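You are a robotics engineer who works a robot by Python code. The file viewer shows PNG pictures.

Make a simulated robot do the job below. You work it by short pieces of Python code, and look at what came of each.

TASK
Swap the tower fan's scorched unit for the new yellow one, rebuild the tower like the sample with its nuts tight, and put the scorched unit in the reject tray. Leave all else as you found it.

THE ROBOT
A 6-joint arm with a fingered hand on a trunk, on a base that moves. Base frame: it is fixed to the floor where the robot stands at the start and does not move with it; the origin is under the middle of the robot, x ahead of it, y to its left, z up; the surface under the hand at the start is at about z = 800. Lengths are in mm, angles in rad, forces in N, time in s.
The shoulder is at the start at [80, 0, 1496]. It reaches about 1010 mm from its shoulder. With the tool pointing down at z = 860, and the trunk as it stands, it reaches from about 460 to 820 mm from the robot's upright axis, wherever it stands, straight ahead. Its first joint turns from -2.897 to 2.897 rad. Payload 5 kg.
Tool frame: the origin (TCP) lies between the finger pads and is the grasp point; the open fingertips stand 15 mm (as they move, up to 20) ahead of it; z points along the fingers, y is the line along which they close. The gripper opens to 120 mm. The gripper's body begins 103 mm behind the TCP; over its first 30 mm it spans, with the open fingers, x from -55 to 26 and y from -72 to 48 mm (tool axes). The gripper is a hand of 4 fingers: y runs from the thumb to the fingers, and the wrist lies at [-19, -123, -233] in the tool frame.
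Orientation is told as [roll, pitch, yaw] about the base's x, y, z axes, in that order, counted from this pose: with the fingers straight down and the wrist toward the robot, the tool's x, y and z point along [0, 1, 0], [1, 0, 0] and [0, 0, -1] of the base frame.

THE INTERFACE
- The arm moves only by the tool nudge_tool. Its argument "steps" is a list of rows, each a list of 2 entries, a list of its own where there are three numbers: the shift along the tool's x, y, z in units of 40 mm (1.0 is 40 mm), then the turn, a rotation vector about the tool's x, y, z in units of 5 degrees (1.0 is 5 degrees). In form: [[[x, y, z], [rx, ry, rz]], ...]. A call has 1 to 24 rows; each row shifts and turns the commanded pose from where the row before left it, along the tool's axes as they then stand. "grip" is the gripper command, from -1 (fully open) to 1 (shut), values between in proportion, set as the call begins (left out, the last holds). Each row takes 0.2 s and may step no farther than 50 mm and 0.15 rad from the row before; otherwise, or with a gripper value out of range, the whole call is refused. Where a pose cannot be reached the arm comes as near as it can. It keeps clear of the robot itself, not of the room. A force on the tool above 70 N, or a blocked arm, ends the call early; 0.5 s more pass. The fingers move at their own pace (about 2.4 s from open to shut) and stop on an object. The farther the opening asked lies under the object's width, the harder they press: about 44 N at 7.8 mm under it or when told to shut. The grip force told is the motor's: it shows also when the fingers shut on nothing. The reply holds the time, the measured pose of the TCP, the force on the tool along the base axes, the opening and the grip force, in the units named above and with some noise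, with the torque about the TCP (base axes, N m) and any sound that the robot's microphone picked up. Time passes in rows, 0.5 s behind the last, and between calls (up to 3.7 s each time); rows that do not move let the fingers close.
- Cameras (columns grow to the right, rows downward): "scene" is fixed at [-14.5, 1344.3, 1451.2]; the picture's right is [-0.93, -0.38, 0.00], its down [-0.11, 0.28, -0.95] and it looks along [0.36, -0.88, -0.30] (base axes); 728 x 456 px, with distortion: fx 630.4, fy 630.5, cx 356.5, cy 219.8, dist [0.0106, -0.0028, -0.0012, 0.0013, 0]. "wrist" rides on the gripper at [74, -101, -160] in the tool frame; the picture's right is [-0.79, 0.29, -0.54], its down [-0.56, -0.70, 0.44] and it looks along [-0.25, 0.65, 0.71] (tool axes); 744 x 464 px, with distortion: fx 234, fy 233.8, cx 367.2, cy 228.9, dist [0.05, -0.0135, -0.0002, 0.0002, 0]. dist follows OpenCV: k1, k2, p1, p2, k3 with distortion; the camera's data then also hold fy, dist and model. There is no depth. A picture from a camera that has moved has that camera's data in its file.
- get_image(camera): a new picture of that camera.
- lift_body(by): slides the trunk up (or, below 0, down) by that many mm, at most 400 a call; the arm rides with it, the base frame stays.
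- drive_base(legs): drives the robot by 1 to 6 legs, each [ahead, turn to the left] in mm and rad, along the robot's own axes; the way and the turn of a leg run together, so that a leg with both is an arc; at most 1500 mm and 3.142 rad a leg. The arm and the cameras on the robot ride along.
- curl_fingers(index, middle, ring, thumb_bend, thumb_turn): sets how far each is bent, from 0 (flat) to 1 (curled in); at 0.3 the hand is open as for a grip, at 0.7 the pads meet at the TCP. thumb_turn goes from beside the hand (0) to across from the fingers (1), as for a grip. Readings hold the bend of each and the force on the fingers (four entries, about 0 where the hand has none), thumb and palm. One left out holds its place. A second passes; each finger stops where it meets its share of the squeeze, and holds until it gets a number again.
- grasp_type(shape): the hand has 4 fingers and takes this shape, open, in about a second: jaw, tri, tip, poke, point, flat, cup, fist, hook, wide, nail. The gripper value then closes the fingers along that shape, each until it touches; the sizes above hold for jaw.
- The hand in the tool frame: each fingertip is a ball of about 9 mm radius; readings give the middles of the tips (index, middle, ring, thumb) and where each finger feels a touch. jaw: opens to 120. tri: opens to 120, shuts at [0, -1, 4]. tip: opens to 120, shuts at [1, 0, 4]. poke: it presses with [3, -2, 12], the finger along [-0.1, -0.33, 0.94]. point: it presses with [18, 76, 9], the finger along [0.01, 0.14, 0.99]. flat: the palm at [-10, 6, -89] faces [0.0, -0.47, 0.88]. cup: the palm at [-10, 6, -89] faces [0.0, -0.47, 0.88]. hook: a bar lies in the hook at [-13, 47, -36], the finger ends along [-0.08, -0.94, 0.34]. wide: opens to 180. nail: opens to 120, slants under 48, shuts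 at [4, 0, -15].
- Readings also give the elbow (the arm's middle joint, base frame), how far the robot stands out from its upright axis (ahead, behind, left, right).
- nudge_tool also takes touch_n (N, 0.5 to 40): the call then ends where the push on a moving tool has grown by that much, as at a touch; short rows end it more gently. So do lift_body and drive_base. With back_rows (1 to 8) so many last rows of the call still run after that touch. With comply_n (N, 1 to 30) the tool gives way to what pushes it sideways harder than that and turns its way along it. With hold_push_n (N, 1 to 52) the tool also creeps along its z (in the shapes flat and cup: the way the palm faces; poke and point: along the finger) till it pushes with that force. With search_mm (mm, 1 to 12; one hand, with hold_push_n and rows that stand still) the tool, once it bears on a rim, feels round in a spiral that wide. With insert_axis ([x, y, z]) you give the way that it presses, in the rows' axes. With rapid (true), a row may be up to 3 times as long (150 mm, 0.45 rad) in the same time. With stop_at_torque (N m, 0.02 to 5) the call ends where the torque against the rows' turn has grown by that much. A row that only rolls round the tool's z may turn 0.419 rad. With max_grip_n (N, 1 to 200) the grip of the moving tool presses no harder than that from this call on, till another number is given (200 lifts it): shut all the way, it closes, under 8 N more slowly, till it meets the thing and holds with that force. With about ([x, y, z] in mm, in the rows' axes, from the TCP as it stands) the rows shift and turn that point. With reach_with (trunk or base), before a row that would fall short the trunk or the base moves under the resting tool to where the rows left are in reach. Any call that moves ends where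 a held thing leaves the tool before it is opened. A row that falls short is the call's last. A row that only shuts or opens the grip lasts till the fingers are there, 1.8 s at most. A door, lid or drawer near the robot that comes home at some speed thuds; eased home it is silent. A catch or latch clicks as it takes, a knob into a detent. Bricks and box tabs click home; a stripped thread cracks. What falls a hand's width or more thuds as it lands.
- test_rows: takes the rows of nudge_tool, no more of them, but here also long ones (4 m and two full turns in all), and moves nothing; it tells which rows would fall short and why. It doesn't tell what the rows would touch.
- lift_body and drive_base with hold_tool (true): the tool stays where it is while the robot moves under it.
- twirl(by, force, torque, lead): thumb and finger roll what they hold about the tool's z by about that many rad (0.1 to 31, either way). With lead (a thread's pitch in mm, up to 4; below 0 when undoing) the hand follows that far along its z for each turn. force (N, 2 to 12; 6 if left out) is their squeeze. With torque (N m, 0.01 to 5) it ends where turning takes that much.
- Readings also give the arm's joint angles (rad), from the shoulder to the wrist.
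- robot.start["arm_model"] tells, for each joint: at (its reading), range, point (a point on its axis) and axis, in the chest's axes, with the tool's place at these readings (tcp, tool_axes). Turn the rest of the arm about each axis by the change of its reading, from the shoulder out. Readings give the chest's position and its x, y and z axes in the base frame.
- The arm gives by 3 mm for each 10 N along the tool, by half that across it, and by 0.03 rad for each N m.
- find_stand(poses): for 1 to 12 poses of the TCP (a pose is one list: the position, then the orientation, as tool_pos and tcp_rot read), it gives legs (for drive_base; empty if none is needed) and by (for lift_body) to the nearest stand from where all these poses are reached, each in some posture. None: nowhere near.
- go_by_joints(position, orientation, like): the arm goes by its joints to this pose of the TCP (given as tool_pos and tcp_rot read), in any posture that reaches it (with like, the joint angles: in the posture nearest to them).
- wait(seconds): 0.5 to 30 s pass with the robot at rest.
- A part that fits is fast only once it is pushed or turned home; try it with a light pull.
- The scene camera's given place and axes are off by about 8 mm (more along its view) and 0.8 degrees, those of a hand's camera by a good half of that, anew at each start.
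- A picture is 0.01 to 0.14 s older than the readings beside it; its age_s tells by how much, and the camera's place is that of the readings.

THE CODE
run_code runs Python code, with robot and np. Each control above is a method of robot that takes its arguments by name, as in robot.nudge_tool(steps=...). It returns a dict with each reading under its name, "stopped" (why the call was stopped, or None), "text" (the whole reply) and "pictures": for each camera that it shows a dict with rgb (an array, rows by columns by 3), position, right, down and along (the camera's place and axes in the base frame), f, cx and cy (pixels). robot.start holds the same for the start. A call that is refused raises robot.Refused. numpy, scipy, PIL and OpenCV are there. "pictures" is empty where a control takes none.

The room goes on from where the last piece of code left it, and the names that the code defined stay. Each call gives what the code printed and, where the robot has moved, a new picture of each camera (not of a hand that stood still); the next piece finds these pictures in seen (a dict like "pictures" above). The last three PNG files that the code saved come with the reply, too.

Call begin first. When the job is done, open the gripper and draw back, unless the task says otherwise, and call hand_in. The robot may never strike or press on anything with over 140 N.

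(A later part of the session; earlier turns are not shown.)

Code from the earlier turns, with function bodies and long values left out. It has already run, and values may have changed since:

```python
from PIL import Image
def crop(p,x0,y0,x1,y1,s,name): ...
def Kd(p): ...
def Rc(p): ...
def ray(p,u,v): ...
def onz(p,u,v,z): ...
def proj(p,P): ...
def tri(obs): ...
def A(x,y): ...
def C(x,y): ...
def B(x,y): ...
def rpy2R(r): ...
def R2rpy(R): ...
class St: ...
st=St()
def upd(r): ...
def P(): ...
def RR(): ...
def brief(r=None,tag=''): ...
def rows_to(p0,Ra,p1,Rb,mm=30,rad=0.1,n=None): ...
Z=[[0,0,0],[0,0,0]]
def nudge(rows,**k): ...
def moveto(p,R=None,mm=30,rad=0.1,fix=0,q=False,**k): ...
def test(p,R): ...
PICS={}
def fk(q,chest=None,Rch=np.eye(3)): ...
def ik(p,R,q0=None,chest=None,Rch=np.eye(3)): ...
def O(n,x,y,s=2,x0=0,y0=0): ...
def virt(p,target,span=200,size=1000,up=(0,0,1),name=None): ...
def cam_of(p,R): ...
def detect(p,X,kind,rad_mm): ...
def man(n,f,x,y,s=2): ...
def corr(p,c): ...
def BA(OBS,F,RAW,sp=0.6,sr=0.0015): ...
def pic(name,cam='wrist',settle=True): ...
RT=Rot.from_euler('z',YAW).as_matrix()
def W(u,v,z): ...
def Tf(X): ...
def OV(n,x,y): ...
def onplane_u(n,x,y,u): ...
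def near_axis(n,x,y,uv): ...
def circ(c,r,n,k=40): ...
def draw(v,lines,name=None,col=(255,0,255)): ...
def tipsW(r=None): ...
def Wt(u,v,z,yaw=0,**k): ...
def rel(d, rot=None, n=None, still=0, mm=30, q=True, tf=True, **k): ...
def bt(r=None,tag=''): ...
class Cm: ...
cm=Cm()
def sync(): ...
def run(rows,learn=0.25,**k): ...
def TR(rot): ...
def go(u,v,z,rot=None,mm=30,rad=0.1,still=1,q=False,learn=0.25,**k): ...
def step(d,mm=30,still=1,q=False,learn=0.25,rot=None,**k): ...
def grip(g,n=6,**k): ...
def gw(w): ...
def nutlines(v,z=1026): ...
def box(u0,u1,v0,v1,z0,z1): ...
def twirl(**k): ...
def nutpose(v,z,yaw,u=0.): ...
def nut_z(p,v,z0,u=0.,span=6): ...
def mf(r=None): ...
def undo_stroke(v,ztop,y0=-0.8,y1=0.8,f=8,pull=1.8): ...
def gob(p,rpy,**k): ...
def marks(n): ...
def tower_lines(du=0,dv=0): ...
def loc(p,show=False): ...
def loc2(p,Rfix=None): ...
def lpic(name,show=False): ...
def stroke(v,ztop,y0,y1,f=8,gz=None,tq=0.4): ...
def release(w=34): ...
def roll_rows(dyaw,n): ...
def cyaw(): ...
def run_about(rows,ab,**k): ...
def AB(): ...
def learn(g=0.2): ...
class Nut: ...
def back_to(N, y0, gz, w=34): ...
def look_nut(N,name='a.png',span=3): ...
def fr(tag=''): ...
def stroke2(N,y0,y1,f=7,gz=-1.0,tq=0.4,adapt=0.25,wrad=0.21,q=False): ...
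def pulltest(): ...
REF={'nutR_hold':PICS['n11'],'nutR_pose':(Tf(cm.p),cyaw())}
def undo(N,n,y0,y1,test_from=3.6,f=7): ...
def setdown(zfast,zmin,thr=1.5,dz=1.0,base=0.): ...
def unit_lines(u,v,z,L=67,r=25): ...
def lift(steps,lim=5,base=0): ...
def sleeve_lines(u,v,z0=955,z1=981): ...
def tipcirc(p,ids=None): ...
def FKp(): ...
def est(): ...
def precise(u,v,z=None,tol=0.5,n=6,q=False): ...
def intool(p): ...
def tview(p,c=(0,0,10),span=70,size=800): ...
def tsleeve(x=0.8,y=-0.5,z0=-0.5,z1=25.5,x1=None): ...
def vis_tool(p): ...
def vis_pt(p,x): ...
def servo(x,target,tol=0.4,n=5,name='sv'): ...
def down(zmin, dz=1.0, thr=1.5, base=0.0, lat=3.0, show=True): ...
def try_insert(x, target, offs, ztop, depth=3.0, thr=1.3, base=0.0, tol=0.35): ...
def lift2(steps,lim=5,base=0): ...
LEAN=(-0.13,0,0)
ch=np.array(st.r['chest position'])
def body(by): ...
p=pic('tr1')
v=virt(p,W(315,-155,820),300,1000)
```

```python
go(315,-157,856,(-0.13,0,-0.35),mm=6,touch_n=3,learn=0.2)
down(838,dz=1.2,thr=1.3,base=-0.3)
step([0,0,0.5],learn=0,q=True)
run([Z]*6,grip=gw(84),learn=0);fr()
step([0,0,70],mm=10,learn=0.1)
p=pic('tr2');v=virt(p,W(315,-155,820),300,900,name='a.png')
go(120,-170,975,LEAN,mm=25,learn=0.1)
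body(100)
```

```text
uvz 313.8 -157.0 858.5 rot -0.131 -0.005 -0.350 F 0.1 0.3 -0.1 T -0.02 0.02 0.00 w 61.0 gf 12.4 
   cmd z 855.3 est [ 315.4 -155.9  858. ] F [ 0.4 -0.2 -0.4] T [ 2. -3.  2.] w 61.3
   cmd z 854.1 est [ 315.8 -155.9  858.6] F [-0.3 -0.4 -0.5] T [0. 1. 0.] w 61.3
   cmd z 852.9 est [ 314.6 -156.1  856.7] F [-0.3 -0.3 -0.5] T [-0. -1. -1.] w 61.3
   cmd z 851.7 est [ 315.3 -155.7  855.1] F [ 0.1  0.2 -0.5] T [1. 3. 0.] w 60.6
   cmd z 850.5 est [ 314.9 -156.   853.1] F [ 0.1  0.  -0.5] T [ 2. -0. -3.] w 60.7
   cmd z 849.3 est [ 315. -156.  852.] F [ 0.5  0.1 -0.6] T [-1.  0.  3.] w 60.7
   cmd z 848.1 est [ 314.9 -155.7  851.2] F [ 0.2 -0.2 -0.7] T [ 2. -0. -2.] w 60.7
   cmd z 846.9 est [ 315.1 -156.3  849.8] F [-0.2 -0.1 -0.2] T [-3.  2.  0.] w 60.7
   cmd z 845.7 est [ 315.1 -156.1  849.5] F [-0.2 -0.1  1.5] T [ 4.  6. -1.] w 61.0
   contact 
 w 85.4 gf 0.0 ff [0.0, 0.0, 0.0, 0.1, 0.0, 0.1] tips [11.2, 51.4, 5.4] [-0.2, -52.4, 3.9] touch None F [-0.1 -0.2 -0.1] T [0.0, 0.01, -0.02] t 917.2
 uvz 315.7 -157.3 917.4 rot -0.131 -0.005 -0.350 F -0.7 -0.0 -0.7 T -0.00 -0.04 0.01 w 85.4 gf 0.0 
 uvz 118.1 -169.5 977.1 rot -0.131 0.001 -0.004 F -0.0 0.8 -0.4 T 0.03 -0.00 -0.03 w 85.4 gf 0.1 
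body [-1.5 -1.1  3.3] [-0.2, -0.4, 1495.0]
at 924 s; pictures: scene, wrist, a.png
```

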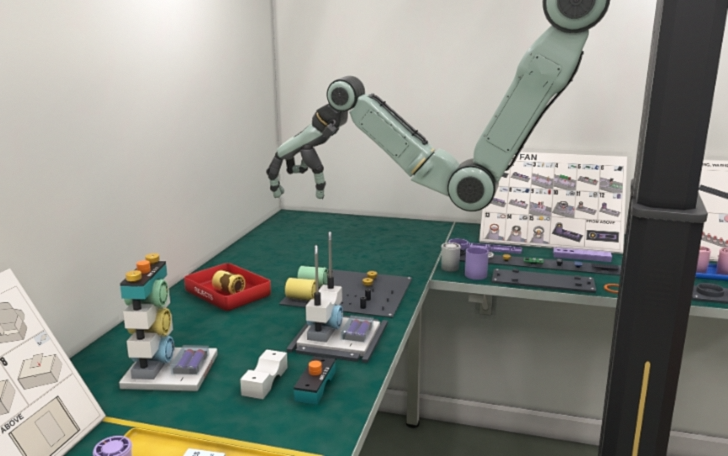

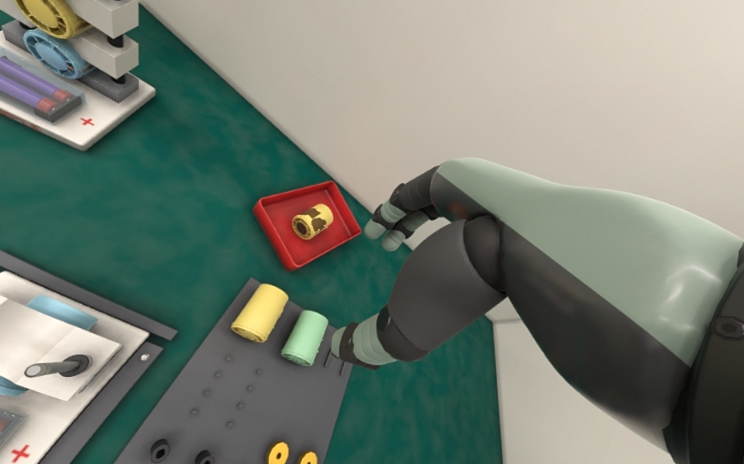

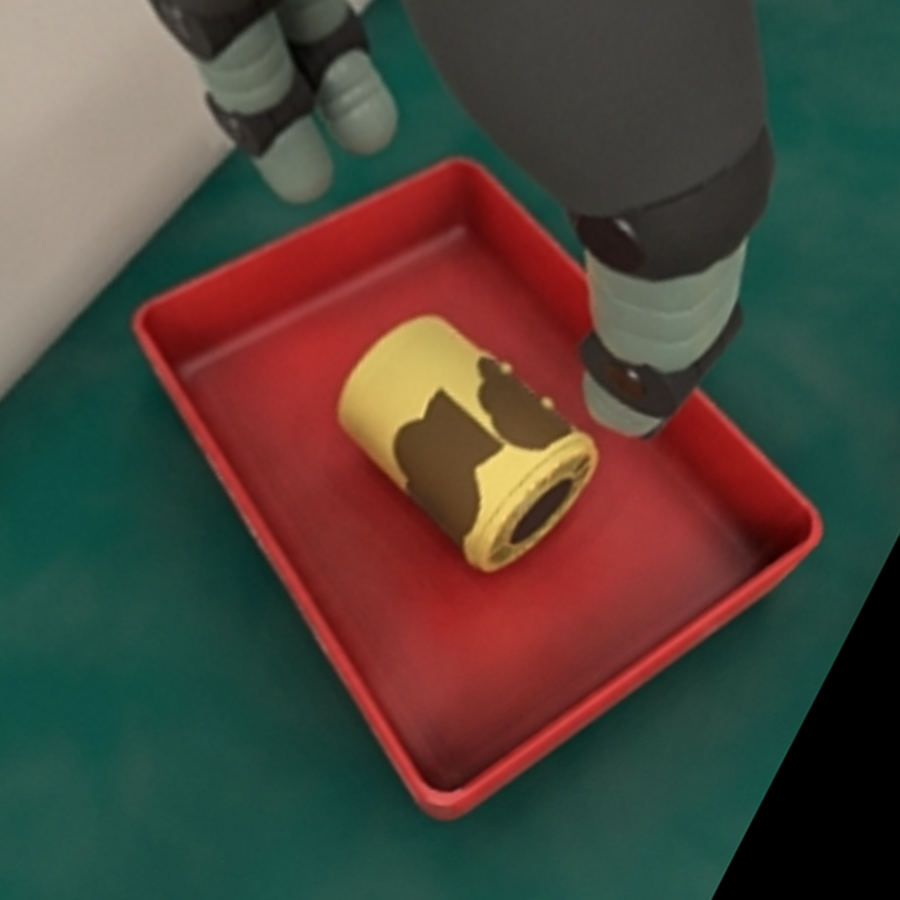

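```python
cm.p=cm.p+RT@np.array([-1,-0.5,2.0])
LR=(0.15,0,0)
go(116.5,-167,1075,LR,learn=0.3,grip=gw(90))
go(116.5,-167,900,LR,mm=15,touch_n=4,learn=0.2)
print('cam',Tf(cam_of(P(),RR())))
go(116.5,-167,865,LR,mm=6,touch_n=3,learn=0.2)
p=lpic('nw1',True);v=virt(p,W(116,-165,840),170,900);draw(v,tipcirc(p)+unit_lines(115.5,-165,830.5),'a.png');print(vis_pt(p,(0,0,0)))
go(116.5,-166.5,841,LR,mm=4,touch_n=3,learn=0.2);fr()
```

```text
uvz 115.7 -166.4 1074.5 rot 0.154 0.000 -0.000 F 0.9 -0.0 0.2 T 0.03 -0.00 0.01 w 91.2 gf 0.1 
 uvz 116.0 -168.1 898.2 rot 0.152 0.000 0.000 F -0.1 0.0 0.6 T -0.02 0.01 0.02 w 91.2 gf 0.1 
cam [  15.  -119.1 1067.6]
 uvz 116.3 -168.8 865.6 rot 0.154 0.000 -0.000 F -1.0 0.3 -0.5 T 0.00 0.02 0.00 w 91.2 gf 0.1 
   loc n 2 d [-0.   0.2  0.4] r [ 0.1 -0.  -0.2]
[ 115.3 -168.3  867. ]
 uvz 115.7 -167.4 841.2 rot 0.154 0.000 -0.000 F 0.3 -0.5 0.5 T 0.01 -0.00 0.02 w 91.2 gf 0.1 
 w 91.2 gf 0.1 ff [0.0, 0.0, 0.1, 0.0, 0.1, 0.0] tips [10.1, 54.4, 5.4] [0.3, -55.0, 3.8] touch None F [ 0.3 -0.5  0.5] T [0.01, 0.0, 0.02] t 936.8
at 937 s; pictures: scene, wrist, a.png
```

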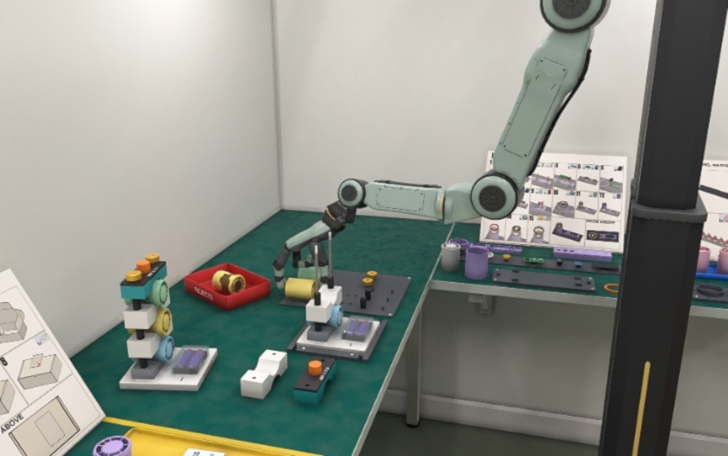

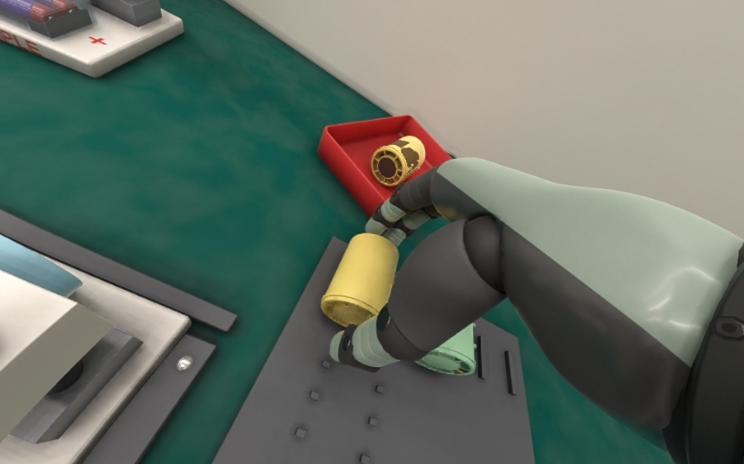

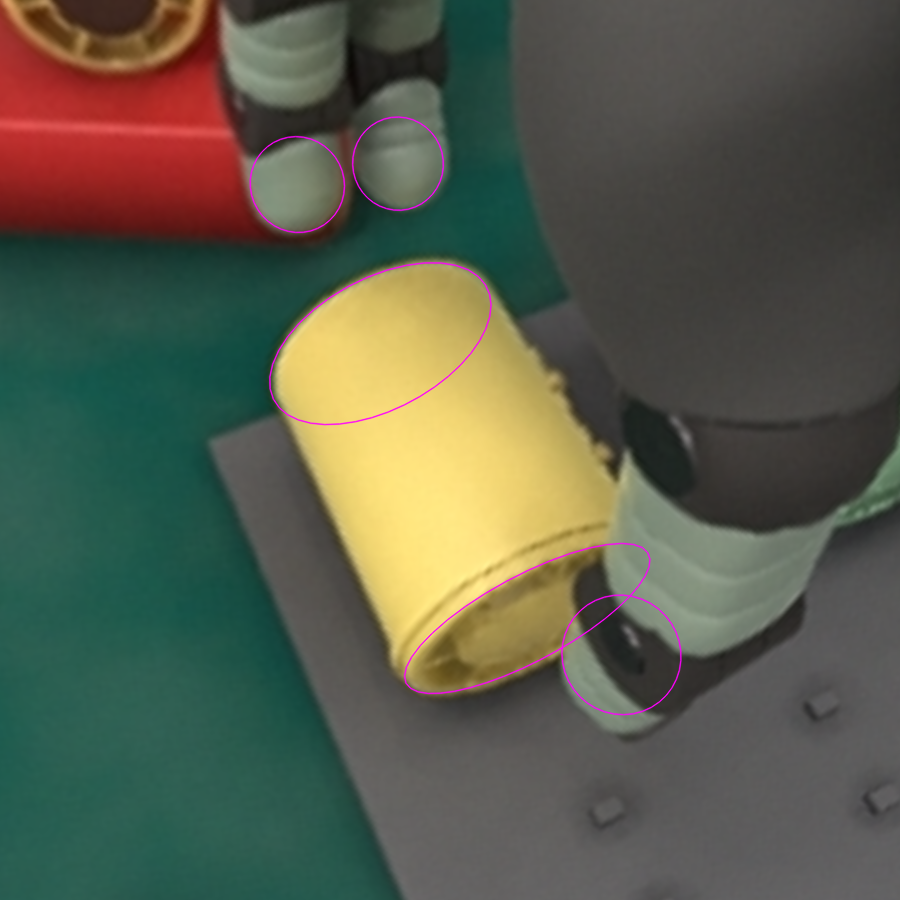

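```python
r=run([Z]*7,grip=1,max_grip_n=7,learn=0);r=run([Z]*3,grip=1,max_grip_n=12,learn=0);fr();X0=est();print(X0)
ok=lift([5,25,40],lim=3)
go(X0[0]+0.5,X0[1]-170.3,911,LR,mm=20,learn=0.1)
go(X0[0]+0.5,X0[1]-170.3,851,LR,mm=8,touch_n=3,learn=0.2)
precise(X0[0],X0[1]-170.3,tol=0.7)
down(835,dz=1.2,thr=1.3,base=-0.3)
step([0,0,0.5],learn=0,q=True)
run([Z]*6,grip=gw(90),learn=0);fr()
step([0,0,30],mm=8,learn=0.1,q=True)
go(116.5,-333,875,LEAN,learn=0.2)
p=lpic('nw2',True);v=virt(p,W(116,-335,840),170,900);draw(v,tipcirc(p)+unit_lines(115,-335.3,830.5),'a.png');print(vis_pt(p,(0,0,0)))
```

```text
w 60.8 gf 11.5 ff [5.8, 6.0, 0.1, 0.0, 11.7, 0.0] tips [11.3, 37.5, 5.0] [0.0, -43.8, 3.6] touch [[11.5, 31.0, 5.2], [-10.9, 31.6, 4.8], None, [-0.2, -37.5, 4.9]] F [0.2 0.3 0.4] T [0.04, 0.0, -0.01] t 940.2
[ 115.3 -167.1  841.4]
z 846.0 [ 116.  -165.4  846.2] F [ 0.   0.  -0.4] T [-1.  1.  1.] w 60.5 
z 871.0 [ 115.5 -166.2  872.3] F [ 0.3 -0.2 -0.2] T [-3.  2.  1.] w 60.5 
z 911.0 [ 115.8 -164.   911.6] F [-0.1  0.2 -0.4] T [0. 4. 1.] w 60.4 
  cmd mismatch [-1.8  4.3  2.8]
 uvz 114.0 -333.1 913.8 rot 0.143 0.005 0.001 F -0.0 -0.2 0.5 T 0.01 -0.01 -0.02 w 60.4 gf 11.7 
 uvz 113.3 -337.9 853.5 rot 0.143 0.005 -0.001 F 0.2 -0.6 -1.1 T 0.01 -0.02 0.01 w 60.8 gf 12.0 
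precise 1 [ 115.5 -337.4  853.4] cmd [ 116.6 -336.9  851.5]
   cmd z 850.3 est [ 116.4 -336.8  852. ] F [ 0.1 -0.  -0.7] T [0. 2. 1.] w 60.3
   cmd z 849.1 est [ 115.  -336.9  850.2] F [-0.3 -0.2 -0.3] T [ 1. -1.  2.] w 60.5
   cmd z 847.9 est [ 115.4 -336.6  849.7] F [ 0.1  0.2 -0.6] T [ 0.  3. -2.] w 60.5
   cmd z 846.7 est [ 117.4 -336.7  847.7] F [-0.  -0.2 -0.3] T [2. 2. 1.] w 60.5
   cmd z 845.5 est [ 116.  -336.1  846.1] F [ 0.1  0.1 -0.5] T [-2.  5. -1.] w 60.5
   cmd z 844.3 est [ 116.3 -336.4  845.5] F [-0.1  0.7 -0.8] T [-0. -1.  0.] w 60.5
   cmd z 843.1 est [ 115.6 -336.   843.5] F [-0.2  0.3  0. ] T [-1. -1. -2.] w 60.5
   cmd z 841.9 est [ 116.5 -336.   842.5] F [ 0.1 -0.8 -0.4] T [ 2. -0.  1.] w 60.5
   cmd z 840.7 est [ 117.  -336.9  841.4] F [ 0.2 -0.2 -0.2] T [ 2. -2.  2.] w 60.5
   cmd z 839.5 est [ 115.4 -335.9  841. ] F [0.4 0.3 0.7] T [-4. -5.  3.] w 60.5
   cmd z 838.3 est [ 115.4 -336.6  840.6] F [ 0.  -0.3  2. ] T [ 6. -3.  4.] w 60.6
   contact 
 w 87.8 gf 0.0 ff [0.0, 0.0, 0.1, 0.0, 0.0, 0.0] tips [11.1, 54.7, 4.8] [0.0, -55.2, 3.1] touch None F [-0.  -0.1  0.5] T [0.02, -0.02, 0.01] t 964.9
 uvz 116.4 -331.4 878.1 rot -0.130 -0.001 -0.002 F 0.3 -0.5 0.6 T 0.00 0.02 0.02 w 87.8 gf 0.1 
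   loc n 0 d [0. 0. 0.] r [0. 0. 0.]
[ 116.  -333.4  875.8]
at 968 s; pictures: scene, wrist, a.png
```

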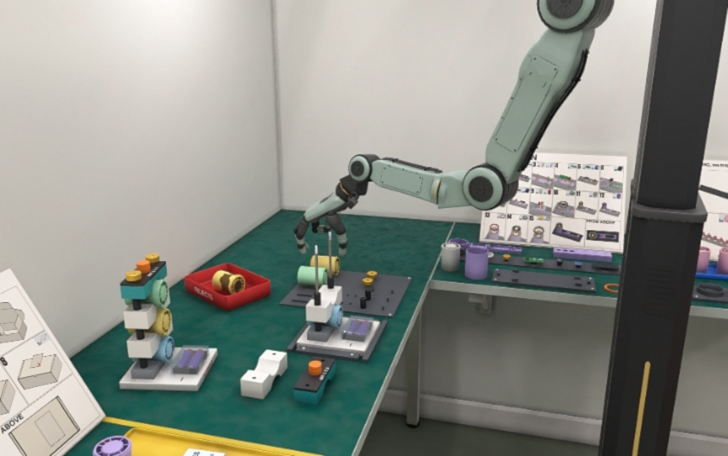

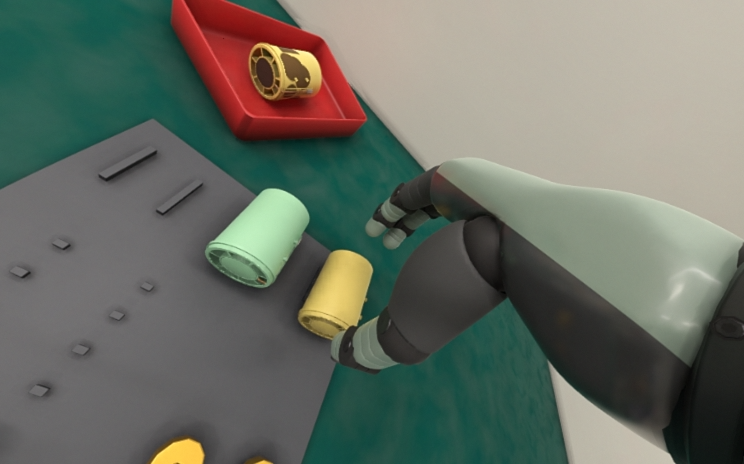

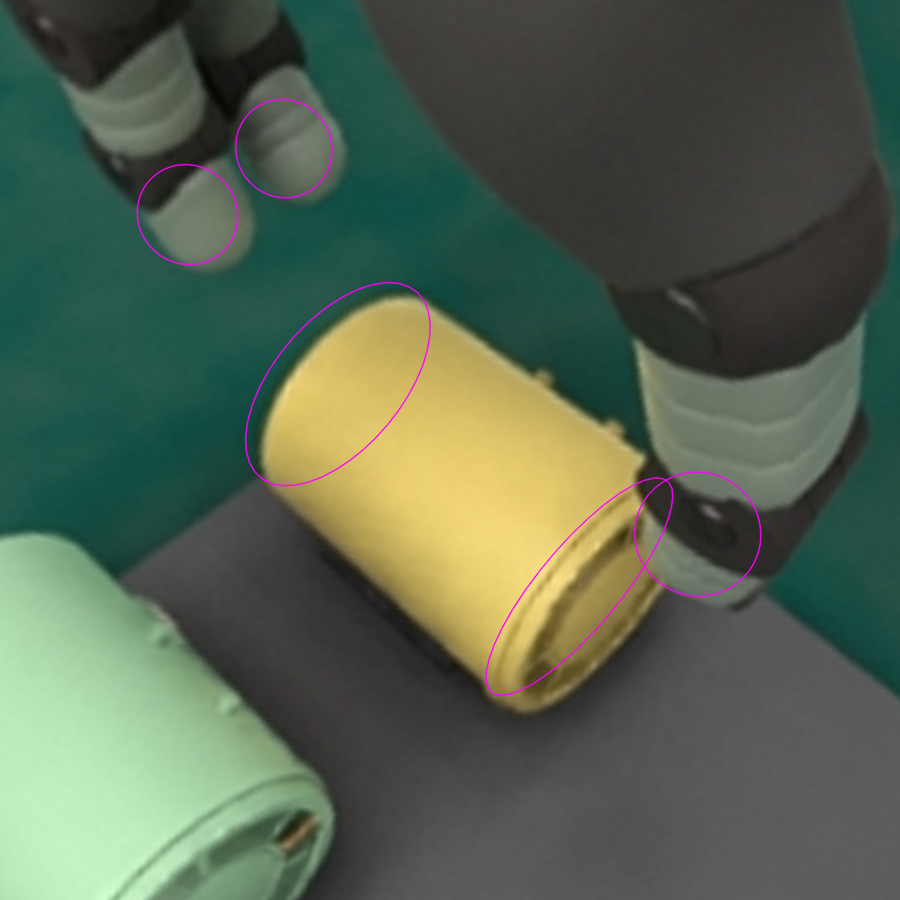

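```python
go(115.5,-333,846,LEAN,mm=5,touch_n=3,learn=0.2)
precise(115.7,-333,846.3,tol=0.6)
r=run([Z]*7,grip=1,max_grip_n=7,learn=0);r=run([Z]*3,grip=1,max_grip_n=12,learn=0);fr();print(est())
ok=lift([5,25],lim=3)
go(115,-333,1082,LEAN,mm=25,learn=0.1,q=True)
go(0.5,2,1082,LEAN,mm=25,learn=0.1)
go(0.5,2,1060,LEAN,mm=8,learn=0.2);fr()
p=lpic('nw3',True)
def tunit(c,L=67,r=25): return [circ(np.array(c)+[0,s*L/2,0],r,(0,1,0)) for s in(-1,1)]
ims=[draw(tview(PICS[n],(0,0,12),130,600),tunit((0,-3,16.5))) for n in('u4','nw3')]
Image.fromarray(np.hstack(ims)).save('a.png')
```

```text
uvz 114.3 -332.9 845.6 rot -0.130 0.001 -0.002 F -0.2 0.6 -0.6 T 0.02 -0.02 -0.01 w 87.8 gf 0.0 
precise 4 [ 116.  -332.8  846.3] cmd [ 116.6 -332.8  846.6]
 w 62.1 gf 11.7 ff [5.6, 6.0, 0.1, 0.0, 11.5, 0.0] tips [10.4, 40.9, 4.8] [-0.3, -41.4, 4.4] touch [[11.1, 34.1, 4.2], [-11.8, 34.3, 4.0], None, [0.1, -33.8, 4.4]] F [ 0.2  0.4 -0. ] T [0.01, -0.03, 0.02] t 974.5
[ 116.  -332.9  846.2]
z 851.6 [ 116.3 -331.9  852.5] F [ 0.2 -0.2 -0.3] T [ 1. -0.  3.] w 62.4 
z 876.6 [ 116.3 -331.1  877. ] F [ 0.1 -0.2 -0.3] T [-0. -2.  2.] w 62.4 
 uvz -0.3 0.9 1084.0 rot -0.130 -0.001 -0.002 F -0.3 0.2 -0.6 T 0.01 -0.01 0.01 w 62.1 gf 12.2 
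 uvz -1.7 1.2 1060.9 rot -0.130 -0.001 -0.002 F 0.5 0.8 -0.7 T 0.01 -0.01 0.03 w 62.1 gf 12.0 
 w 62.1 gf 12.0 ff [5.7, 5.8, 0.1, 0.0, 11.5, 0.0] tips [11.2, 40.3, 4.9] [0.1, -41.0, 2.7] touch [[10.5, 35.3, 4.4], [-10.5, 34.6, 5.3], None, [0.5, -33.0, 2.8]] F [ 0.5  0.8 -0.7] T [0.01, -0.01, 0.03] t 985.1
   loc n 6 d [0.4 0.1 0.4] r [ 0.1 -0.3  0.7]
at 986 s; pictures: scene, wrist, a.png
```

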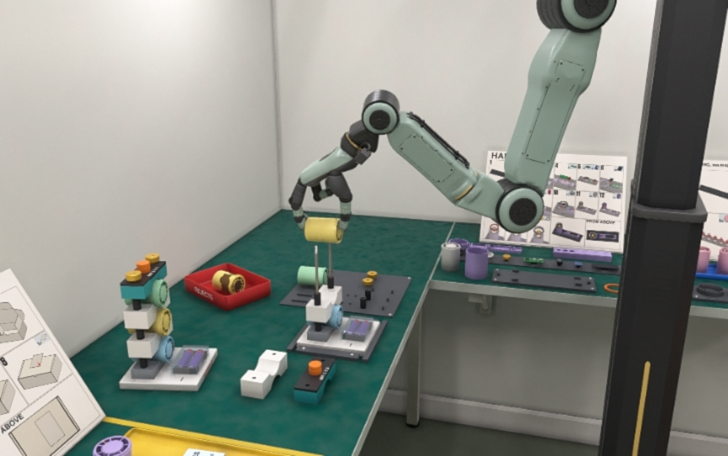

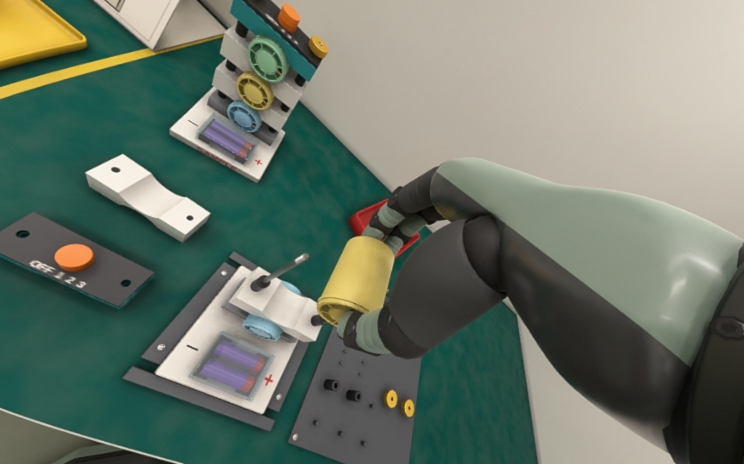

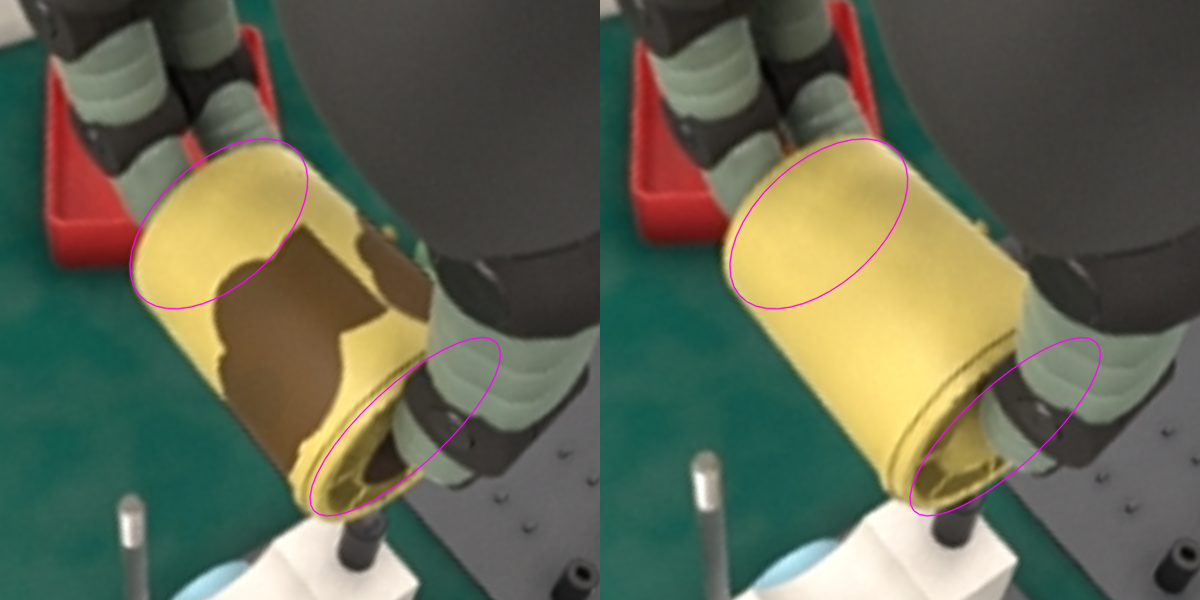

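```python
go(-0.8,2.3,990,LEAN,mm=8,touch_n=3,learn=0.2)
go(-0.8,2.3,945,LEAN,mm=5,touch_n=2.5,learn=0.2);fr()
go(-0.8,2.3,933,LEAN,mm=3,touch_n=2.5,learn=0.2)
UC=(0,0.3,16.3)
p=servo(UC,(-1.2,0.0),tol=0.6)
down(921,dz=1.0,thr=1.3,base=-0.3);fr()
p=lpic('nw4',True);print(vis_pt(p,UC));v=virt(p,W(0,10,920),150,900);draw(v,tipcirc(p)+unit_lines(-1.2,0,909.5),'a.png');
```

```text
uvz -1.2 1.0 990.7 rot -0.130 0.001 -0.002 F -0.5 0.9 -0.8 T 0.02 -0.02 0.03 w 62.1 gf 12.6 
 uvz -1.5 2.8 946.3 rot -0.130 0.001 -0.002 F 0.4 0.3 -1.8 T 0.01 0.02 -0.02 w 62.1 gf 12.0 
 w 62.1 gf 12.0 ff [5.8, 5.8, 0.2, 0.0, 11.5, 0.0] tips [11.2, 40.3, 4.9] [0.1, -41.0, 2.7] touch [[11.2, 35.1, 5.1], [-10.9, 35.1, 5.4], None, [0.1, -32.3, 3.9]] F [ 0.4  0.3 -1.8] T [0.01, 0.02, -0.02] t 991.2
 uvz -2.2 1.8 932.8 rot -0.130 -0.001 -0.002 F -0.1 0.6 -1.2 T -0.02 0.01 0.03 w 62.0 gf 11.9 
  servo [ -2.2  -1.1 917.2] err [1.  1.1] est [ -2.7   1.3 932.7]
  servo [ -0.1   1.3 917.6] err [-1.1 -1.3] est [ -0.6   4.1 933.2]
  servo [ -0.7  -0.1 917.4] err [-0.5  0.1] est [ -1.1   2.7 933. ]
   cmd z 932.0 est [ -1.1   2.7 932.9] F [ 0.2  0.3 -0.5] T [ 2. -1. -3.] w 61.8
   cmd z 931.0 est [ -1.2   2.7 931.1] F [-0.  -0.1 -0.3] T [ 0.  0. -3.] w 61.8
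   cmd z 930.0 est [ -2.3   2.  929.1] F [-0.2  0.2 -0.3] T [ 1. -2. -2.] w 61.8
   cmd z 929.0 est [ -2.3   2.  929.1] F [-0.4 -0.4 -0.5] T [-0. -1.  2.] w 61.8
   cmd z 928.0 est [ -1.7   2.6 927.3] F [-0.2  0.  -0.6] T [-3. -4.  0.] w 61.8
   cmd z 927.0 est [ -1.8   2.6 925.9] F [ 0.3  0.  -0.4] T [-2. -1.  0.] w 61.8
   cmd z 926.0 est [ -2.2   2.5 925.5] F [0.1 0.1 0. ] T [2. 1. 6.] w 61.8
   cmd z 925.0 est [ -1.9   2.4 924.5] F [ 0.4 -0.8 -0.1] T [0. 1. 0.] w 61.8
   cmd z 924.0 est [ -2.7   1.2 923.8] F [0.2 0.2 1.3] T [-1. -5. -1.] w 61.8
   contact 
 w 61.8 gf 12.1 ff [6.0, 5.8, 0.0, 0.0, 11.7, 0.0] tips [11.2, 40.3, 4.9] [-0.4, -41.0, 2.6] touch [[11.1, 34.7, 4.6], [-11.8, 35.0, 5.1], None, [-0.5, -32.6, 3.5]] F [0.2 0.2 1.3] T [0.0, -0.05, -0.01] t 1001.5
   loc n 5 d [ 0.1 -0.9 -0.4] r [ 0.  -0.2 -0.4]
[ -1.9  -0.9 908.1]
at 1002 s; pictures: scene, wrist, a.png
```

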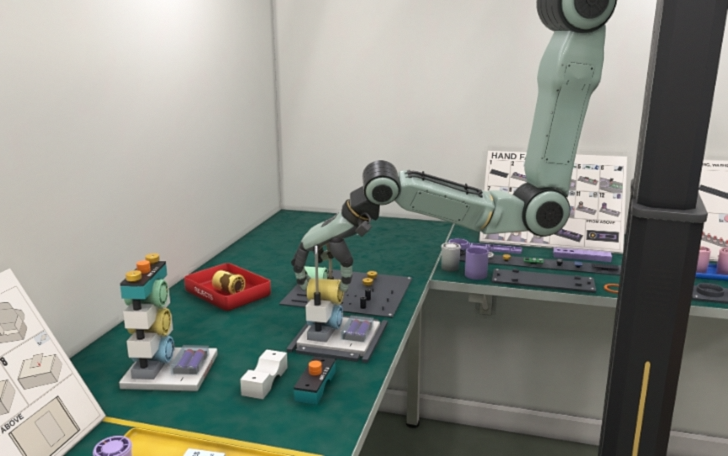

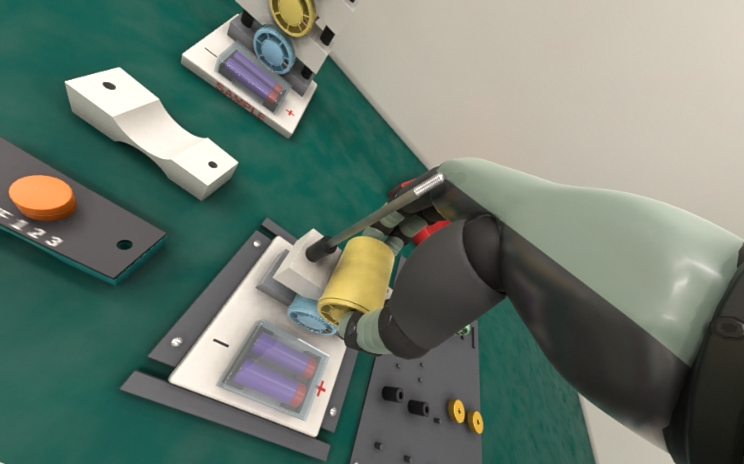

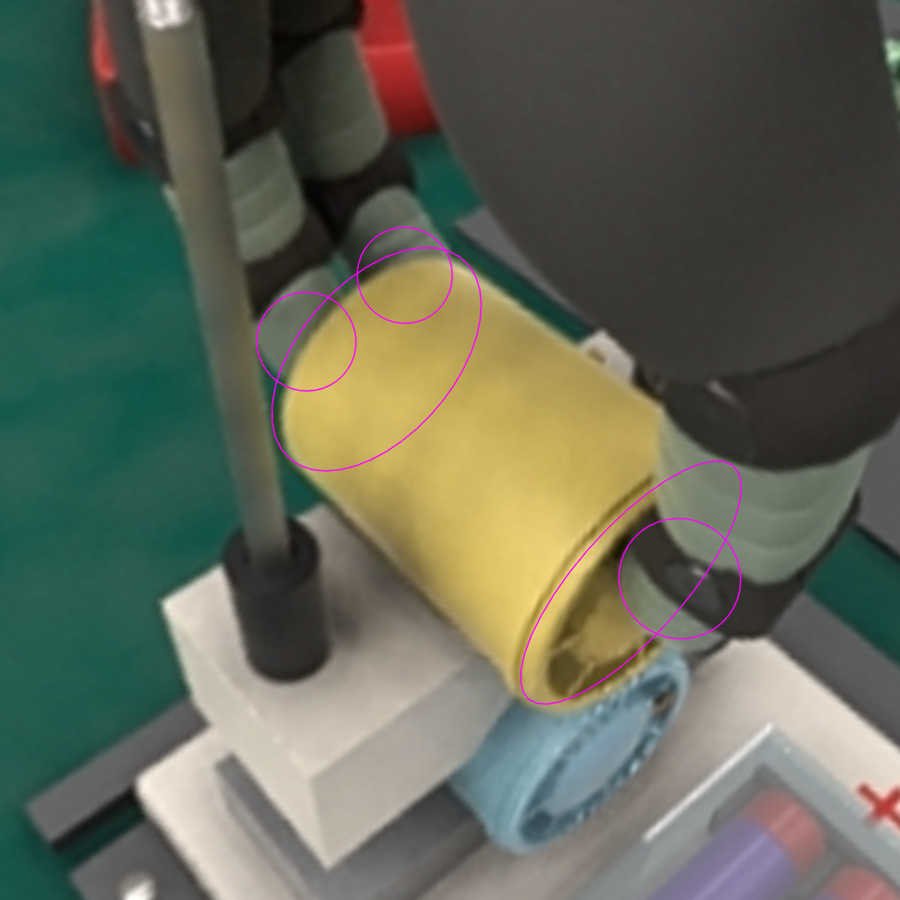

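```python
step([1.2,0.4,1.8],learn=0,q=True)
p=servo(UC,(0.0,0.0),tol=0.5)
down(921,dz=0.8,thr=1.0,base=-0.3)
p=lpic('nw4');print(vis_pt(p,UC))
step([0,0,0.4],learn=0,q=True)
run([Z]*6,grip=gw(90),learn=0);fr()
p=lpic('nw5',True);v=virt(p,W(0,10,920),150,900);draw(v,tipcirc(p)+unit_lines(-1.2,0,909.5),'a.png');
go(0,2.3,960,LEAN,mm=5,learn=0.1,touch_n=4)
go(0,2.3,1075,LEAN,mm=12,learn=0.1)
go(30,-70,1075,(0,0,0),learn=0.1)
p=lpic('nw6',True);v=virt(p,W(0,0,930),170,1000);draw(v,[circ(W(0,s,1028.3),3,(0,0,1)) for s in(-45.8,46.3)]+unit_lines(-1.2,0,909.5)+sleeve_lines(0,-45.8,897,921)+sleeve_lines(0,46.3,897,921),'b.png');
```

```text
servo [ -1.   -0.5 909.7] err [1.  0.5] est [ -1.4   1.9 925.9]
  servo [  0.7  -0.  909.4] err [-0.7  0. ] est [  0.4   2.9 925.9]
  servo [  0.8  -0.1 910.2] err [-0.8  0.1] est [  0.5   2.5 926.2]
  servo [ -0.6   0.9 911. ] err [ 0.6 -0.9] est [ -1.5   3.4 926.9]
  servo [ -0.1  -0.1 910.4] err [0.1 0.1] est [ -0.3   2.  925.9]
   cmd z 925.0 est [ -0.4   1.9 925.4] F [-0.1 -0.  -0.7] T [-0. -3. -4.] w 61.8
   cmd z 924.2 est [ -0.4   1.9 925.4] F [-0.5 -0.1 -0.7] T [ 1. -0.  7.] w 61.8
   cmd z 923.4 est [ -0.4   2.1 924.3] F [ 0.  -0.1 -0.2] T [-0. -3.  0.] w 61.8
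   cmd z 922.6 est [ -0.4   2.1 923.8] F [ 0.3 -0.1  2.3] T [-5. -7. -4.] w 61.8
   contact 
[  0.3  -0.2 907.8]
 w 90.1 gf 0.1 ff [0.0, 0.0, 0.0, 0.0, 0.0, 0.1] tips [10.4, 54.6, 4.9] [-0.2, -54.5, 2.6] touch None F [ 0.1 -0.2  0.7] T [-0.01, -0.01, -0.03] t 1013.6
   loc n 5 d [ 0.2 -0.7 -0.9] r [-0.2  0.   0.4]
 uvz -0.0 2.5 961.6 rot -0.130 -0.003 -0.002 F 0.3 0.2 0.2 T -0.00 -0.03 0.01 w 90.1 gf 0.1 
 uvz 0.7 1.6 1074.1 rot -0.130 -0.001 -0.002 F -0.7 0.2 -0.2 T 0.03 -0.00 -0.03 w 90.2 gf 0.1 
 uvz 30.1 -71.1 1076.3 rot 0.001 0.001 0.003 F -0.3 0.4 -0.6 T -0.03 0.00 -0.02 w 90.2 gf 0.2 
   loc n 6 d [-0.2 -1.4  0.7] r [-0.5  0.2  0.8]
at 1020 s; pictures: scene, wrist, a.png, b.png
```

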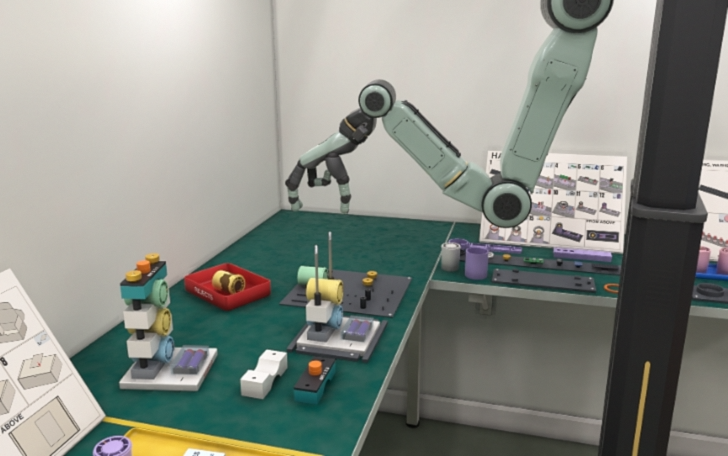

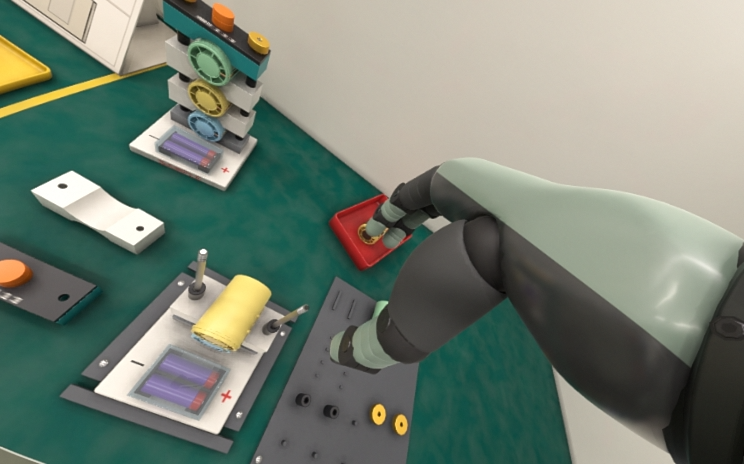

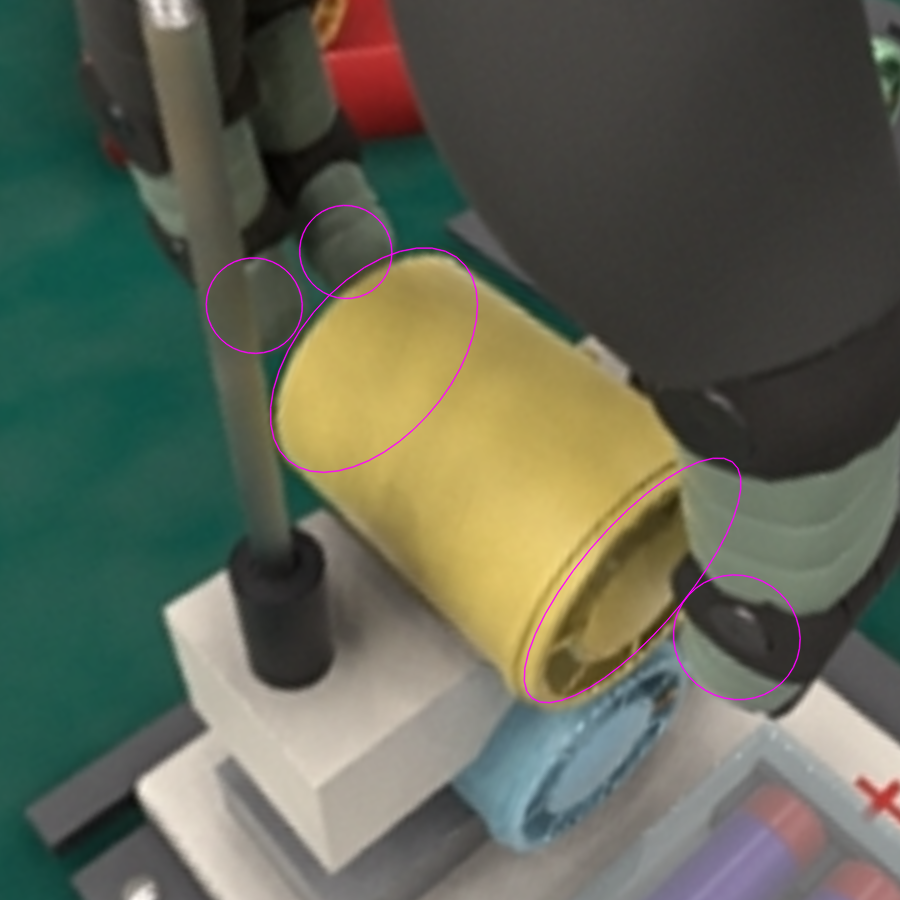

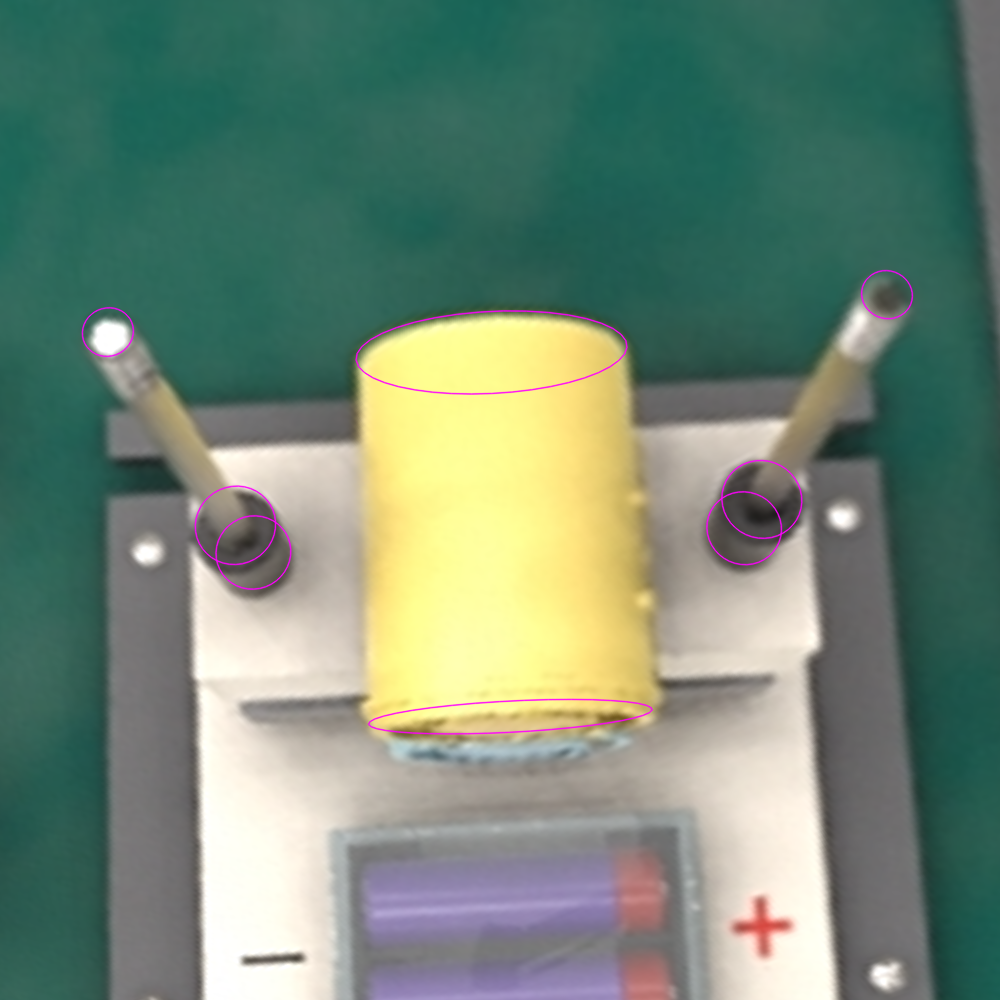

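```python
run([Z]*3,grip=gw(62),learn=0.1)
go(125,-90,1075,(0,-0.3,1.2),learn=0.05,q=True)
go(130,-70,935,(0,-0.6,1.3),learn=0.05)
p=lpic('sd2',True);v=virt(p,W(0,0,890),170,1000)
draw(v,sum([unit_lines(-1.2,0,z) for z in(851,909.5)],[]),'a.png');
v=virt(PICS['sd1'],W(0,0,890),170,1000)
draw(v,sum([unit_lines(-1.2,0,z) for z in(851,909.5)],[]),'b.png');
```

```text
cmd mismatch [-4.1  1.2 -1.6]
 uvz 125.9 -68.8 933.4 rot -0.002 -0.597 1.297 F 0.3 -0.3 0.3 T 0.00 0.00 0.00 w 61.8 gf 0.1 
   loc n 2 d [-1.2  0.7  0.4] r [ 0.   0.3 -0.4]
at 1027 s; pictures: scene, wrist, a.png, b.png
```

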